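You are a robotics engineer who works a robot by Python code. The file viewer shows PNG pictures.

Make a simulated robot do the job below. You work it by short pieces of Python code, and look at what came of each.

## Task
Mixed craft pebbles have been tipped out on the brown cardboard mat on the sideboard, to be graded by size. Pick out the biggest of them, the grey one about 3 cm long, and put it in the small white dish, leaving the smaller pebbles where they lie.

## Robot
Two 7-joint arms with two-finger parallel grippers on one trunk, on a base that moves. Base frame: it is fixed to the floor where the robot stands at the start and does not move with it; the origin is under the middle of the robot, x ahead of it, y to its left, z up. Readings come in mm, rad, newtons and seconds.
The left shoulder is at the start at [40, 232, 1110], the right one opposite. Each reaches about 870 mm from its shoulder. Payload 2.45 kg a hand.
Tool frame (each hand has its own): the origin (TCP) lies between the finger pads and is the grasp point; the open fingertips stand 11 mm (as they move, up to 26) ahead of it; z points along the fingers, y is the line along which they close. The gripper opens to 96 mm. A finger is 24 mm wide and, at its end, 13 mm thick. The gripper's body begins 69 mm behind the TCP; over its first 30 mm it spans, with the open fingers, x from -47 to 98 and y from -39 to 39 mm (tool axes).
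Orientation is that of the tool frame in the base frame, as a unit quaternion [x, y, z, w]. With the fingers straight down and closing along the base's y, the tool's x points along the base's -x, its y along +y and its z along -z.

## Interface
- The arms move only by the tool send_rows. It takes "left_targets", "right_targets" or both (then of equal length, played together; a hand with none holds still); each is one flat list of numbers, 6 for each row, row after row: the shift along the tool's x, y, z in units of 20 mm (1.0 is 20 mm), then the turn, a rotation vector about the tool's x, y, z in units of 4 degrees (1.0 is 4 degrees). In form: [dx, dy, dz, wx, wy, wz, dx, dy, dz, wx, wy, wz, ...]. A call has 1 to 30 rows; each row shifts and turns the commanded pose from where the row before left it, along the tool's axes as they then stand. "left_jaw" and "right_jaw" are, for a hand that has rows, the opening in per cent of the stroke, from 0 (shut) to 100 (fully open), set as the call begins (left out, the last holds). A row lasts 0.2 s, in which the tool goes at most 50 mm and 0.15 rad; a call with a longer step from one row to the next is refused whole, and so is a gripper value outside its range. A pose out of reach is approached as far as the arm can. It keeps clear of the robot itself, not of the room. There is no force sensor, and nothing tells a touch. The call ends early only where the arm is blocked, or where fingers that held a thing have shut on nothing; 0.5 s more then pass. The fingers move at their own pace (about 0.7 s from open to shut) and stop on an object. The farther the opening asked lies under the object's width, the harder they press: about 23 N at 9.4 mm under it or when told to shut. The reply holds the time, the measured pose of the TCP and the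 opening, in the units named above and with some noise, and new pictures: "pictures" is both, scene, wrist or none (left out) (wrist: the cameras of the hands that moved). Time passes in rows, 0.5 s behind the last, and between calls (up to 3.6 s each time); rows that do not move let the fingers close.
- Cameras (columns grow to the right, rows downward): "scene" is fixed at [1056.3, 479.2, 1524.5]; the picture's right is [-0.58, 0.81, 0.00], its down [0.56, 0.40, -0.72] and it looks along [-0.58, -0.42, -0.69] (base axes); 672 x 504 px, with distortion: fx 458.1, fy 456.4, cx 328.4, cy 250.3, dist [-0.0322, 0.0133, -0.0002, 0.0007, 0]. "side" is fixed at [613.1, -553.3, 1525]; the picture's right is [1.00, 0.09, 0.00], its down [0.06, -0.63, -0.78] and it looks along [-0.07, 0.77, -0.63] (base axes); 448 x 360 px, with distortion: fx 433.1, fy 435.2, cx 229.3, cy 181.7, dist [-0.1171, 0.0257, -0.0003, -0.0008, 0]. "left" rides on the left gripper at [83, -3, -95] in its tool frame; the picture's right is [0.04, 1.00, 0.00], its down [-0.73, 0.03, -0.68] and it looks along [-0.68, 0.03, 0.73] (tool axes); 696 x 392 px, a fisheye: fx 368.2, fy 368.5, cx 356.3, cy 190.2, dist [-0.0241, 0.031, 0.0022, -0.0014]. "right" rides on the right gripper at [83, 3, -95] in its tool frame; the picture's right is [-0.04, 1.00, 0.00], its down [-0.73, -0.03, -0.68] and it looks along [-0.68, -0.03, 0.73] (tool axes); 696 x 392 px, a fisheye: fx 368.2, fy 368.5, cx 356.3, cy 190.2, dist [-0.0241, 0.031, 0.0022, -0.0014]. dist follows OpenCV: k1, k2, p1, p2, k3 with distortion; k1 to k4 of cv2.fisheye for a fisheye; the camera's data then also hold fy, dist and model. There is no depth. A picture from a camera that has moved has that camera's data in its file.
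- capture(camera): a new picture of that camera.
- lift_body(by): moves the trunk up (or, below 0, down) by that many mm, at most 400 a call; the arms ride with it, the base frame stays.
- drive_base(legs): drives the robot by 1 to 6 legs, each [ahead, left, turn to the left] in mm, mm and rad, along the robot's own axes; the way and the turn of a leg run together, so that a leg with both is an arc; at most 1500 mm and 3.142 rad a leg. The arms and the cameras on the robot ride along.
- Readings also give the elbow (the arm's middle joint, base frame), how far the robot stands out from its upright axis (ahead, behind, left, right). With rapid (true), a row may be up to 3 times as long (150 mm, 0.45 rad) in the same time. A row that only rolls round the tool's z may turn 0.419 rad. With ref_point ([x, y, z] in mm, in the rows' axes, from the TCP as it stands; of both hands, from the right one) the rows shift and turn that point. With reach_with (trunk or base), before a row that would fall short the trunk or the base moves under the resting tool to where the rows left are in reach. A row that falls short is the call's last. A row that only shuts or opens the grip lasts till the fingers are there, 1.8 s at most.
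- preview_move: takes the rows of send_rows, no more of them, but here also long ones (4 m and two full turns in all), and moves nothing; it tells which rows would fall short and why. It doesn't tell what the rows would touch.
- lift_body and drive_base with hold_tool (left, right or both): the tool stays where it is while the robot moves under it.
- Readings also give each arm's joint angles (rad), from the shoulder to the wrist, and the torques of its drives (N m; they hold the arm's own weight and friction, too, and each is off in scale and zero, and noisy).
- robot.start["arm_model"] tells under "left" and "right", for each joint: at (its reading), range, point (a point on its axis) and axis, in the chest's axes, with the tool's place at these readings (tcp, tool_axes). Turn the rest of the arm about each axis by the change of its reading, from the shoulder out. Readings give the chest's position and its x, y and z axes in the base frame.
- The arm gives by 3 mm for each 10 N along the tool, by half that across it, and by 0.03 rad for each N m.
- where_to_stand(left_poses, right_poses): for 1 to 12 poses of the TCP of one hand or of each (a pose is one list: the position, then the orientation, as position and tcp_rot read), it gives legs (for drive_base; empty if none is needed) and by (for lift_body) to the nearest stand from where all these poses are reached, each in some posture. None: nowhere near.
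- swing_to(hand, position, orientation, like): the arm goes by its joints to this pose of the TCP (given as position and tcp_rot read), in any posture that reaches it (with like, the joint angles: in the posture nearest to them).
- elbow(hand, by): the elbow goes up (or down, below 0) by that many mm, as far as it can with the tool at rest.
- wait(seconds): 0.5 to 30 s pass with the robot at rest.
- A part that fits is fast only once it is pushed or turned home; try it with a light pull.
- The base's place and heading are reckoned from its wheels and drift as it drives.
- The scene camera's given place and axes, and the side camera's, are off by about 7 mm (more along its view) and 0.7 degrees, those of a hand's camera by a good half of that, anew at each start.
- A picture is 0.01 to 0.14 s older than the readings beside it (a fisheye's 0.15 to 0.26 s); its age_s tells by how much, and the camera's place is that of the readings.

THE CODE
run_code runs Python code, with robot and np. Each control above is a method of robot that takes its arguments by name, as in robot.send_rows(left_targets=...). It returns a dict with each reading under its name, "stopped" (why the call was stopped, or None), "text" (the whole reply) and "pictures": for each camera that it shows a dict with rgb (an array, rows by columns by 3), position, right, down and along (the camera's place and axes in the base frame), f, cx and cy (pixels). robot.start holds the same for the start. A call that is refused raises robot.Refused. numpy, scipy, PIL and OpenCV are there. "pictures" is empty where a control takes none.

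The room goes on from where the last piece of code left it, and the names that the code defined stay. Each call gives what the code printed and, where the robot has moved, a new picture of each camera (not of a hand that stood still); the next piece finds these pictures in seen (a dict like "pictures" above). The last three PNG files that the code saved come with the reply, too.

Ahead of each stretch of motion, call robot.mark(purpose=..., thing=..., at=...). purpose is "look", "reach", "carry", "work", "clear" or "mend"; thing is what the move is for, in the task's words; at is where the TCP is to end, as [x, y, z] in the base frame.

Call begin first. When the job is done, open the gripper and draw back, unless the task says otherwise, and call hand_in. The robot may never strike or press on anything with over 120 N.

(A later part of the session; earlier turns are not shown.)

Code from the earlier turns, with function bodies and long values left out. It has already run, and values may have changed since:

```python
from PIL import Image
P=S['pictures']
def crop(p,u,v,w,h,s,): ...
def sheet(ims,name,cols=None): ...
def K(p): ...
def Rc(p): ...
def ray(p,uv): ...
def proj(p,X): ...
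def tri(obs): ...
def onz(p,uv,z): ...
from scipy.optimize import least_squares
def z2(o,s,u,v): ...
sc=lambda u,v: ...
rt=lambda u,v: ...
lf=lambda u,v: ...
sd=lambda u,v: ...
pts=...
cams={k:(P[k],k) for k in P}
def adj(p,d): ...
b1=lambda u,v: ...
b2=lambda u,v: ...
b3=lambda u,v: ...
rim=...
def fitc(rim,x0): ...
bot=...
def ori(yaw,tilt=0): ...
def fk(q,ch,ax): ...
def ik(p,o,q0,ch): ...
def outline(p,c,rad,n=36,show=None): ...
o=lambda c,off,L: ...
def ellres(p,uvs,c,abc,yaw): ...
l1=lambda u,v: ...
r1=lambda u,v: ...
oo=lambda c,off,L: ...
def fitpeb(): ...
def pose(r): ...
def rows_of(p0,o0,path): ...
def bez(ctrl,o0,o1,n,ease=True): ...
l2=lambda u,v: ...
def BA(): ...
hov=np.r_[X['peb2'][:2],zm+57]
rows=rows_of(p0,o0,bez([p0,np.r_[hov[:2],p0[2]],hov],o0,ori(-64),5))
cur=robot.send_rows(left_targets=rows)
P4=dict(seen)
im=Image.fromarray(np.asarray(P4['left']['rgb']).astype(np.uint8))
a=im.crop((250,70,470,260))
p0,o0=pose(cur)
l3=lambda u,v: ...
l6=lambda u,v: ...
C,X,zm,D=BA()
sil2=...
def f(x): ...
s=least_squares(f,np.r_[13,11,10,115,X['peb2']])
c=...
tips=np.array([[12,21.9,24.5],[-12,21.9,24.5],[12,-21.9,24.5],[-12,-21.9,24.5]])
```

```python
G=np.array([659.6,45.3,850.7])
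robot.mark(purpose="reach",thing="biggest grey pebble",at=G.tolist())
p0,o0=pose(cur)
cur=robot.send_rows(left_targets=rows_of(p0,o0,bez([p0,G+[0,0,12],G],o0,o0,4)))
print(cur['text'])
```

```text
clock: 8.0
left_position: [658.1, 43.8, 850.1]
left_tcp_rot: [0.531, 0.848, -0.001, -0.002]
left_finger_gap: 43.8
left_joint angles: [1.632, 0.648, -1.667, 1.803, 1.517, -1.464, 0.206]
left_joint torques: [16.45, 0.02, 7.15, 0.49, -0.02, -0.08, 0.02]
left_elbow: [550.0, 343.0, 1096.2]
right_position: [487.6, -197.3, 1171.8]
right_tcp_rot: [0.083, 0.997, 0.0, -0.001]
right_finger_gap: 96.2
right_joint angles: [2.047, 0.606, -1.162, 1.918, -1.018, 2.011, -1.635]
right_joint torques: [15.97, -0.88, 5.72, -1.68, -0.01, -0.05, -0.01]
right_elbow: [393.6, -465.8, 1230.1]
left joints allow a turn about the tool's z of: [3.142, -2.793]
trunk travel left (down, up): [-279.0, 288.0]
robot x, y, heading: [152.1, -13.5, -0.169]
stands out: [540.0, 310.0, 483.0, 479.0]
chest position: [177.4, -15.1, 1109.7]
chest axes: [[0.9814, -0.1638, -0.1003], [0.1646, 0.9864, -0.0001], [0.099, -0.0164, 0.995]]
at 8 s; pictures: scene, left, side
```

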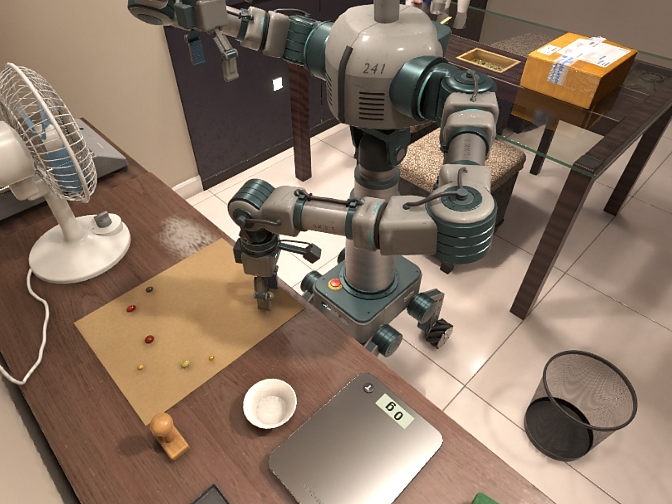

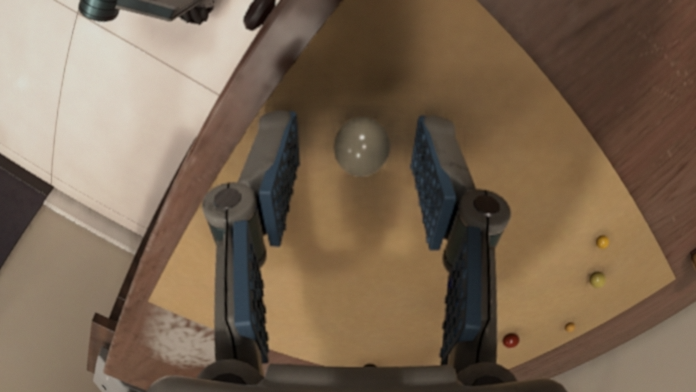

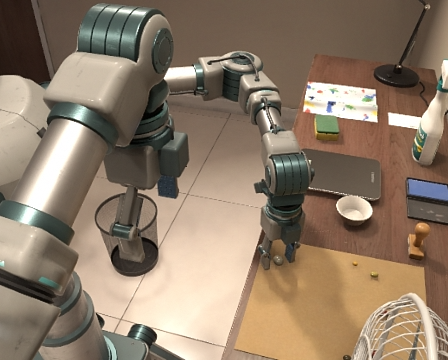

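```python
P5=dict(seen)
cur=robot.send_rows(left_targets=[0]*6,left_jaw=11)
print(cur['text'])
p0,o0=pose(cur)
H=np.array([832.6,202.6,897])
path=bez([p0,p0+[0,0,95],H+[-15,-13,55],H],o0,ori(-50),13)
rows=rows_of(p0,o0,path)
print(np.array([p for p,o in path]))
print(robot.preview_move(left_targets=rows+[0,0,2.2,0,0,0])['text'])
```

```text
clock: 8.8
left_position: [657.6, 44.0, 850.5]
left_tcp_rot: [0.531, 0.848, -0.003, 0.002]
left_finger_gap: 21.1
left_joint angles: [1.63, 0.654, -1.663, 1.81, 1.513, -1.459, 0.208]
left_joint torques: [16.69, -0.2, 7.54, 0.43, 0.14, -0.13, 0.03]
left_elbow: [545.1, 343.4, 1093.7]
right_position: [487.6, -197.3, 1171.7]
right_tcp_rot: [0.083, 0.997, 0.0, -0.001]
right_finger_gap: 96.2
right_joint angles: [2.046, 0.606, -1.162, 1.918, -1.018, 2.011, -1.635]
right_joint torques: [16.06, -0.47, 5.56, -1.41, -0.02, 0.01, -0.03]
right_elbow: [393.6, -465.8, 1230.1]
left joints allow a turn about the tool's z of: [3.142, -2.793]
trunk travel left (down, up): [-279.0, 288.0]
robot x, y, heading: [152.1, -13.5, -0.169]
stands out: [538.0, 310.0, 485.0, 479.0]
chest position: [177.4, -15.1, 1109.7]
chest axes: [[0.9814, -0.1638, -0.1003], [0.1647, 0.9864, -0.0001], [0.099, -0.0164, 0.995]]
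[[658.21  44.55 860.41]
 [661.8   47.82 875.55]
 [670.72  55.94 892.47]
 [685.15  69.06 907.5 ]
 [703.53  85.77 918.99]
 [724.24 104.59 926.72]
 [745.93 124.28 930.87]
 [767.42 143.79 931.67]
 [787.65 162.12 929.28]
 [805.49 178.26 923.83]
 [819.68 191.07 915.58]
 [828.84 199.28 905.54]
 [832.6  202.6  897.  ]]
every row is in reach
at 9 s; pictures: scene, left, side
```

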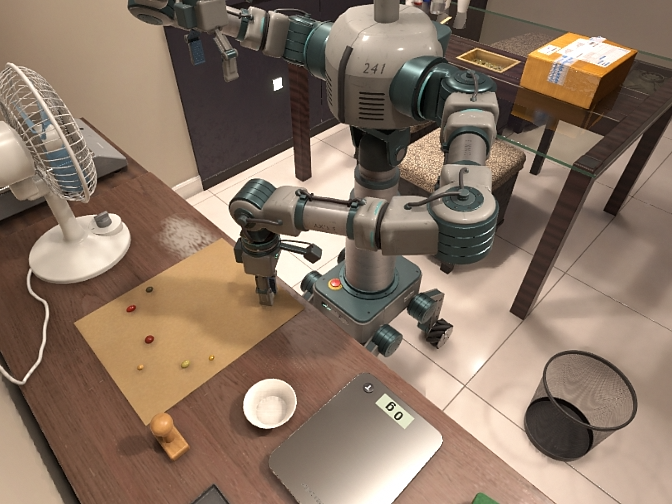

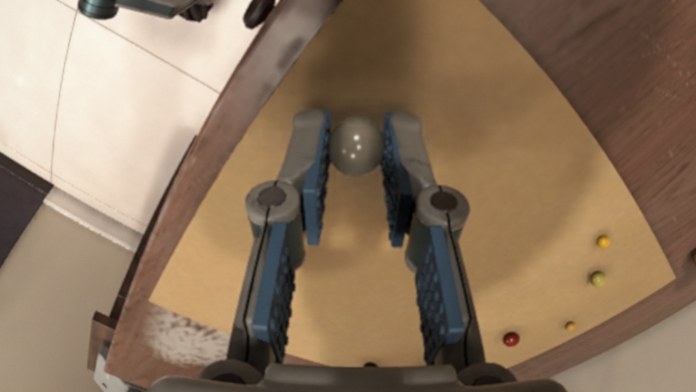

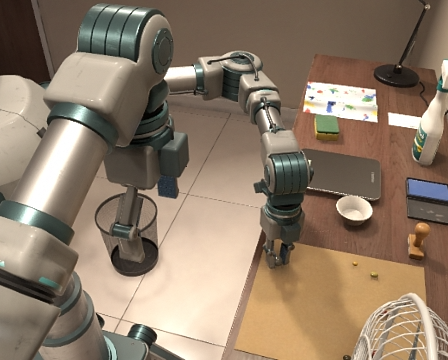

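```python
robot.mark(purpose="carry",thing="biggest grey pebble to the small white dish",at=[832.6,202.6,856])
cur=robot.send_rows(left_targets=rows_of(p0,o0,bez([p0,p0+[0,0,90],H+[-15,-13,50],H],o0,o0,12)))
print(cur['text'])
```

```text
clock: 11.8
left_position: [832.7, 204.9, 900.3]
left_tcp_rot: [0.529, 0.849, -0.001, 0.002]
left_finger_gap: 21.1
left_joint angles: [1.669, 0.675, -1.58, 1.079, 1.576, -1.559, -0.546]
left_joint torques: [20.36, 0.23, 6.38, 0.62, 0.05, -0.05, 0.06]
left_elbow: [545.0, 350.9, 1111.6]
right_position: [487.7, -197.1, 1169.7]
right_tcp_rot: [0.083, 0.997, -0.001, -0.001]
right_finger_gap: 96.2
right_joint angles: [2.042, 0.607, -1.162, 1.922, -1.019, 2.009, -1.635]
right_joint torques: [16.19, -0.46, 5.78, -1.74, 0.02, 0.02, -0.06]
right_elbow: [394.7, -460.0, 1232.8]
left joints allow a turn about the tool's z of: [2.443, -3.491]
trunk travel left (down, up): [-279.0, 288.0]
robot x, y, heading: [152.1, -13.5, -0.169]
stands out: [685.0, 310.0, 488.0, 478.0]
chest position: [177.1, -15.9, 1110.7]
chest axes: [[0.9815, -0.1639, -0.0991], [0.1646, 0.9864, -0.0008], [0.0979, -0.0156, 0.9951]]
at 12 s; pictures: scene, left, side
```

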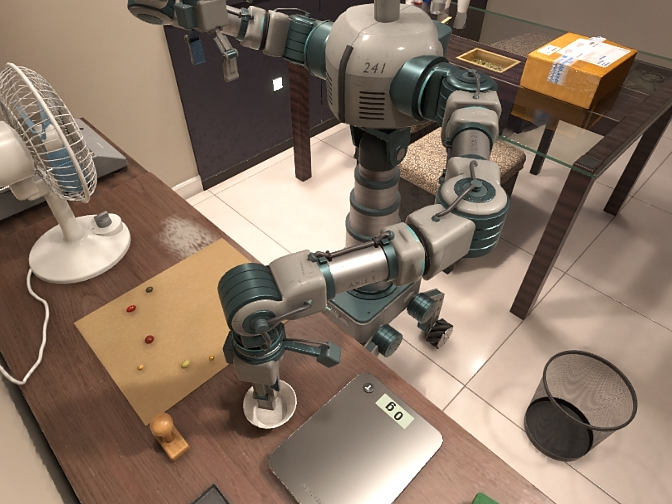

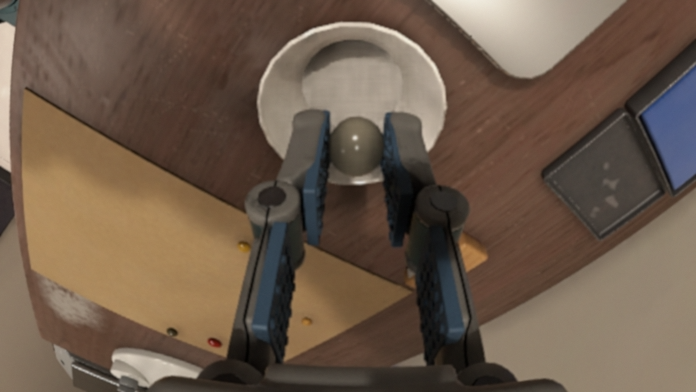

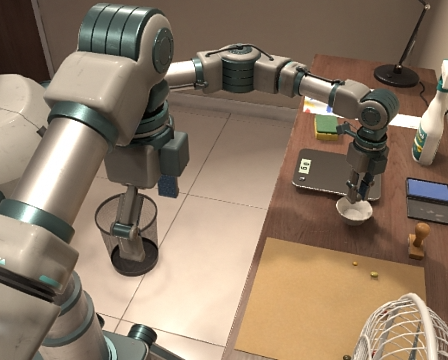

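```python
P6=dict(seen);C['left4']=adj(P6['left'],D['left'])
from PIL import ImageDraw
im=Image.fromarray(np.asarray(P6['left']['rgb']).astype(np.uint8)).crop((240,5,470,200));im=im.resize((im.width*5,im.height*5),Image.BICUBIC);dr=ImageDraw.Draw(im)
rim['left4']=[(256.5,100),(353,21),(447,103),(355,185),(284,44),(421,47)]
bot['left4']=[(302,82),(353,39),(403,83),(317,52),(388,52)]
a=fitc(rim,[829,201,857,40]);b=fitc(bot,[829,201,830,25]);print(a,b)
for x,col in((a[0],'red'),(b[0],'blue')):
    for t in np.arange(0,6.28,.2):
        u,v=(proj(C['left4'],x[:3]+x[3]*np.array([np.cos(t),np.sin(t),0]))[0]+.5-[240,5])*5;dr.ellipse((u-2,v-2,u+2,v+2),fill=col)
im.save('a.png')
p0,o0=pose(cur);print(P6['left']['position']-o0.apply([83,-3,-95]))
```

```text
(array([832.73, 202.26, 850.25,  42.74]), array([-0.24,  0.8 ,  0.51, -1.33, -2.09,  1.13,  0.22, -0.24,  0.64,
        2.02, -0.37, -0.14,  0.1 ,  1.61, -0.09,  0.93,  0.08,  0.74,
        0.53,  0.85,  0.94,  1.37, -1.44, -0.32, -1.64, -2.44,  0.06,
        1.27, -2.1 , -1.34])) (array([833.17, 202.7 , 825.03,  24.28]), array([ 1.27, -0.52,  0.11,  0.72,  0.25, -0.53,  0.98,  0.57,  0.1 ,
       -2.14, -1.22,  0.16, -0.5 ,  1.13, -0.55,  0.16]))
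[834.09 204.75 899.47]
at 12 s; pictures: a.png
```

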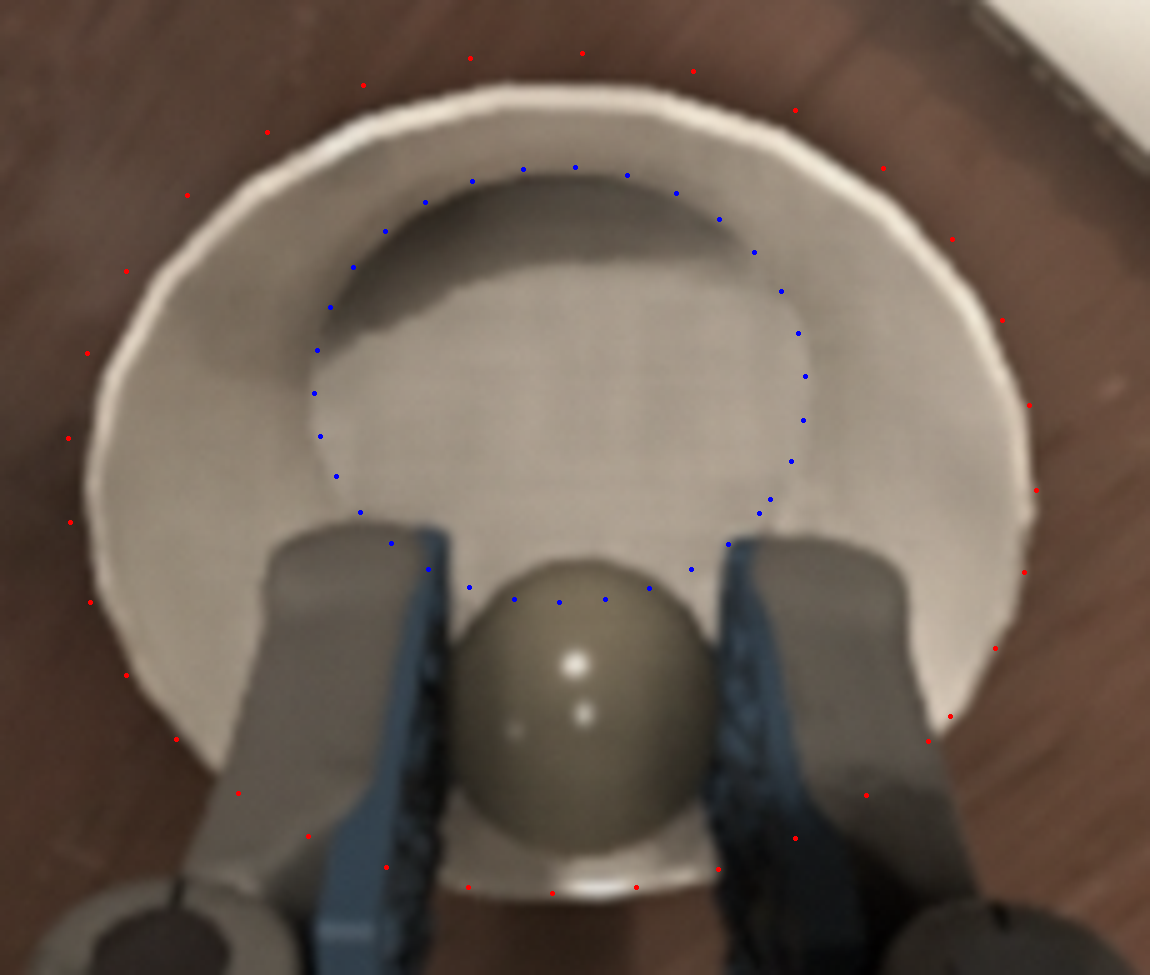

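```python
T=np.array([832.8,202.8,856.5])
robot.mark(purpose="carry",thing="biggest grey pebble into the small white dish",at=T.tolist())
cur=robot.send_rows(left_targets=rows_of(p0,o0,bez([p0,T+[0,0,20],T],o0,o0,5)))
print(cur['text'])
```

```text
clock: 13.7
left_position: [832.8, 200.8, 856.5]
left_tcp_rot: [0.529, 0.849, -0.001, 0.002]
left_finger_gap: 21.1
left_joint angles: [1.616, 0.661, -1.62, 1.07, 1.573, -1.477, -0.541]
left_joint torques: [19.8, 0.61, 6.11, -0.1, 0.15, -0.09, -0.06]
left_elbow: [545.7, 344.8, 1095.7]
right_position: [487.8, -197.1, 1169.7]
right_tcp_rot: [0.083, 0.997, -0.001, -0.001]
right_finger_gap: 96.2
right_joint angles: [2.042, 0.607, -1.162, 1.923, -1.019, 2.007, -1.635]
right_joint torques: [16.17, -0.42, 5.69, -1.6, -0.05, 0.05, -0.04]
right_elbow: [394.7, -460.0, 1232.8]
left joints allow a turn about the tool's z of: [2.443, -3.491]
trunk travel left (down, up): [-279.0, 288.0]
robot x, y, heading: [152.1, -13.5, -0.169]
stands out: [685.0, 310.0, 486.0, 478.0]
chest position: [177.1, -15.9, 1110.8]
chest axes: [[0.9815, -0.1639, -0.0991], [0.1646, 0.9864, -0.0008], [0.0979, -0.0156, 0.9951]]
at 14 s; pictures: scene, left, side
```

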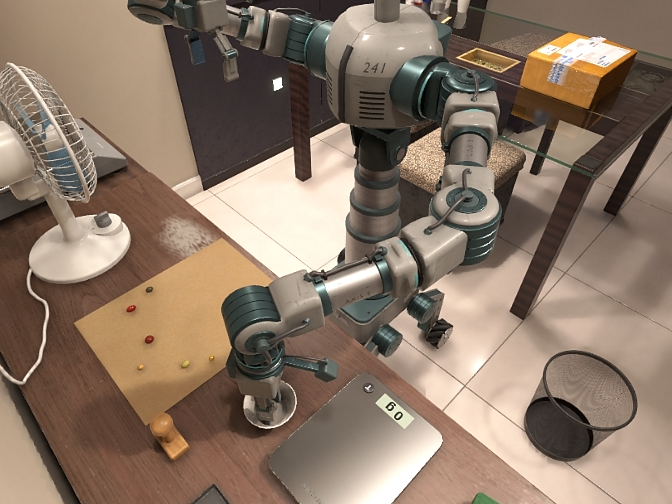

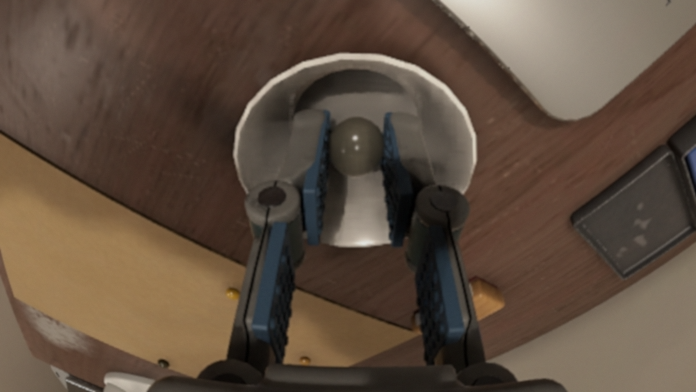

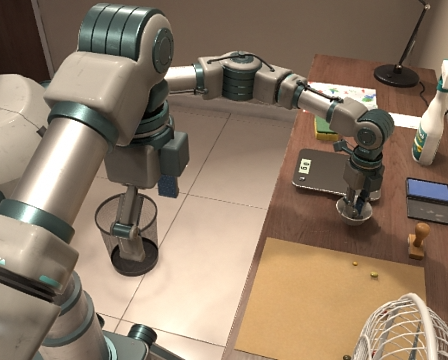

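```python
E=np.array([745,195,1000.])
robot.mark(purpose="clear",thing="biggest grey pebble in the small white dish",at=E.tolist())
cur=robot.send_rows(left_targets=[0]*6,left_jaw=30)
print(cur['left_finger_gap'],cur['stopped'])
if cur['left_finger_gap']>24.5:
    p0,o0=pose(cur)
    cur=robot.send_rows(left_targets=rows_of(p0,o0,[(p0+[0,0,h],o0) for h in (10,28,50)]))
    p0,o0=pose(cur)
    cur=robot.send_rows(left_targets=rows_of(p0,o0,bez([p0,p0+[0,0,60],E],o0,o0,6)),left_jaw=100)
print(cur['text'])
F={k:robot.capture(camera=k)['pictures'][k] for k in ('scene','side','left')}
sheet([crop(P['scene'],200,340,140,120,3),crop(F['scene'],200,340,140,120,3)],'c.png')
```

```text
28.3 None
clock: 17.2
left_position: [743.4, 197.5, 996.6]
left_tcp_rot: [0.529, 0.848, 0.001, 0.0]
left_finger_gap: 96.1
left_joint angles: [1.847, 0.871, -1.555, 1.539, 1.679, -1.723, -0.272]
left_joint torques: [16.08, -1.99, 6.99, -1.17, 0.17, -0.25, -0.04]
left_elbow: [505.1, 410.0, 1153.6]
right_position: [487.8, -196.9, 1169.6]
right_tcp_rot: [0.083, 0.997, -0.001, -0.001]
right_finger_gap: 96.2
right_joint angles: [2.042, 0.607, -1.164, 1.92, -1.019, 2.009, -1.637]
right_joint torques: [17.2, -0.79, 5.79, -1.91, -0.08, 0.02, -0.01]
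right_elbow: [393.2, -462.4, 1230.6]
left joints allow a turn about the tool's z of: [2.618, -3.316]
trunk travel left (down, up): [-279.0, 288.0]
robot x, y, heading: [152.1, -13.5, -0.169]
stands out: [608.0, 310.0, 546.0, 478.0]
chest position: [176.8, -15.6, 1110.4]
chest axes: [[0.9815, -0.1639, -0.0991], [0.1646, 0.9864, -0.001], [0.0979, -0.0154, 0.9951]]
at 17 s; pictures: scene, left, side, c.png
```

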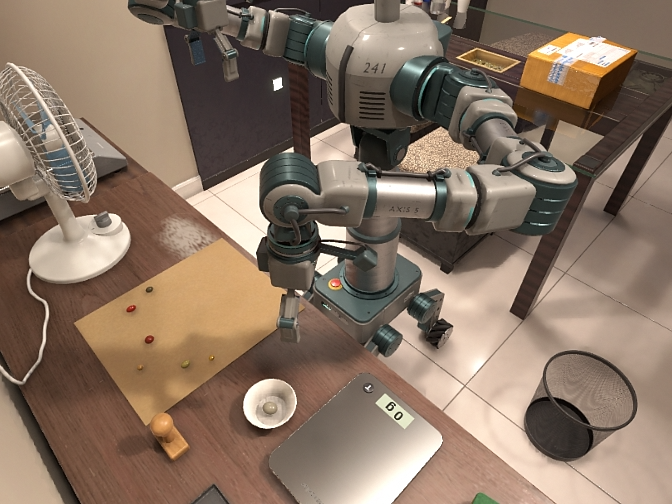

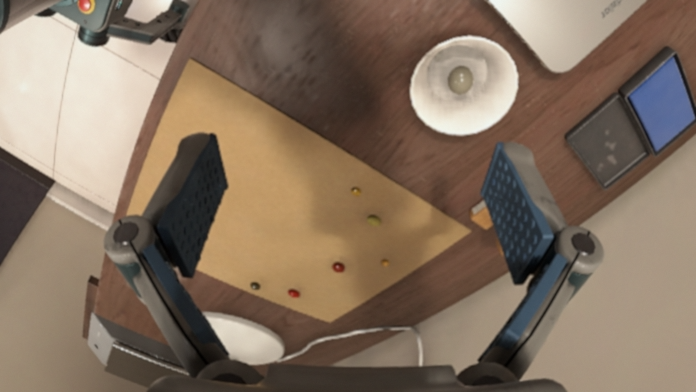

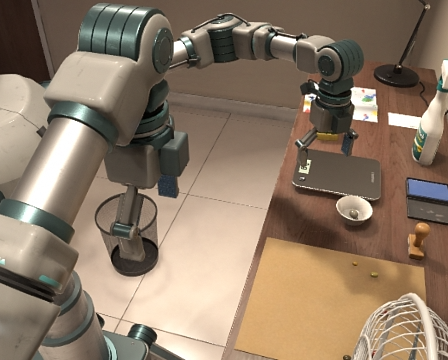

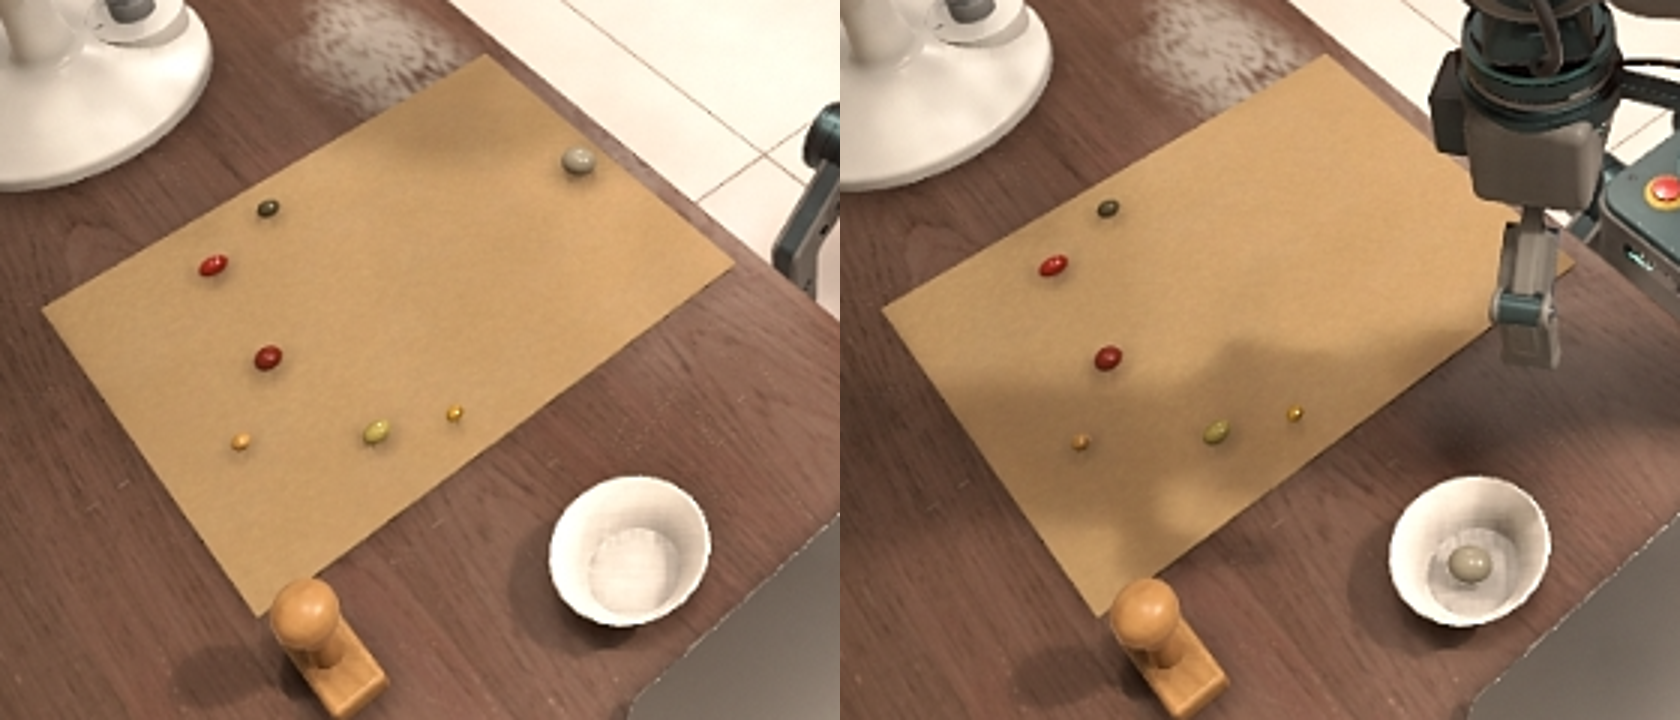

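Request:
hand_in()

```text
Handed in.
```

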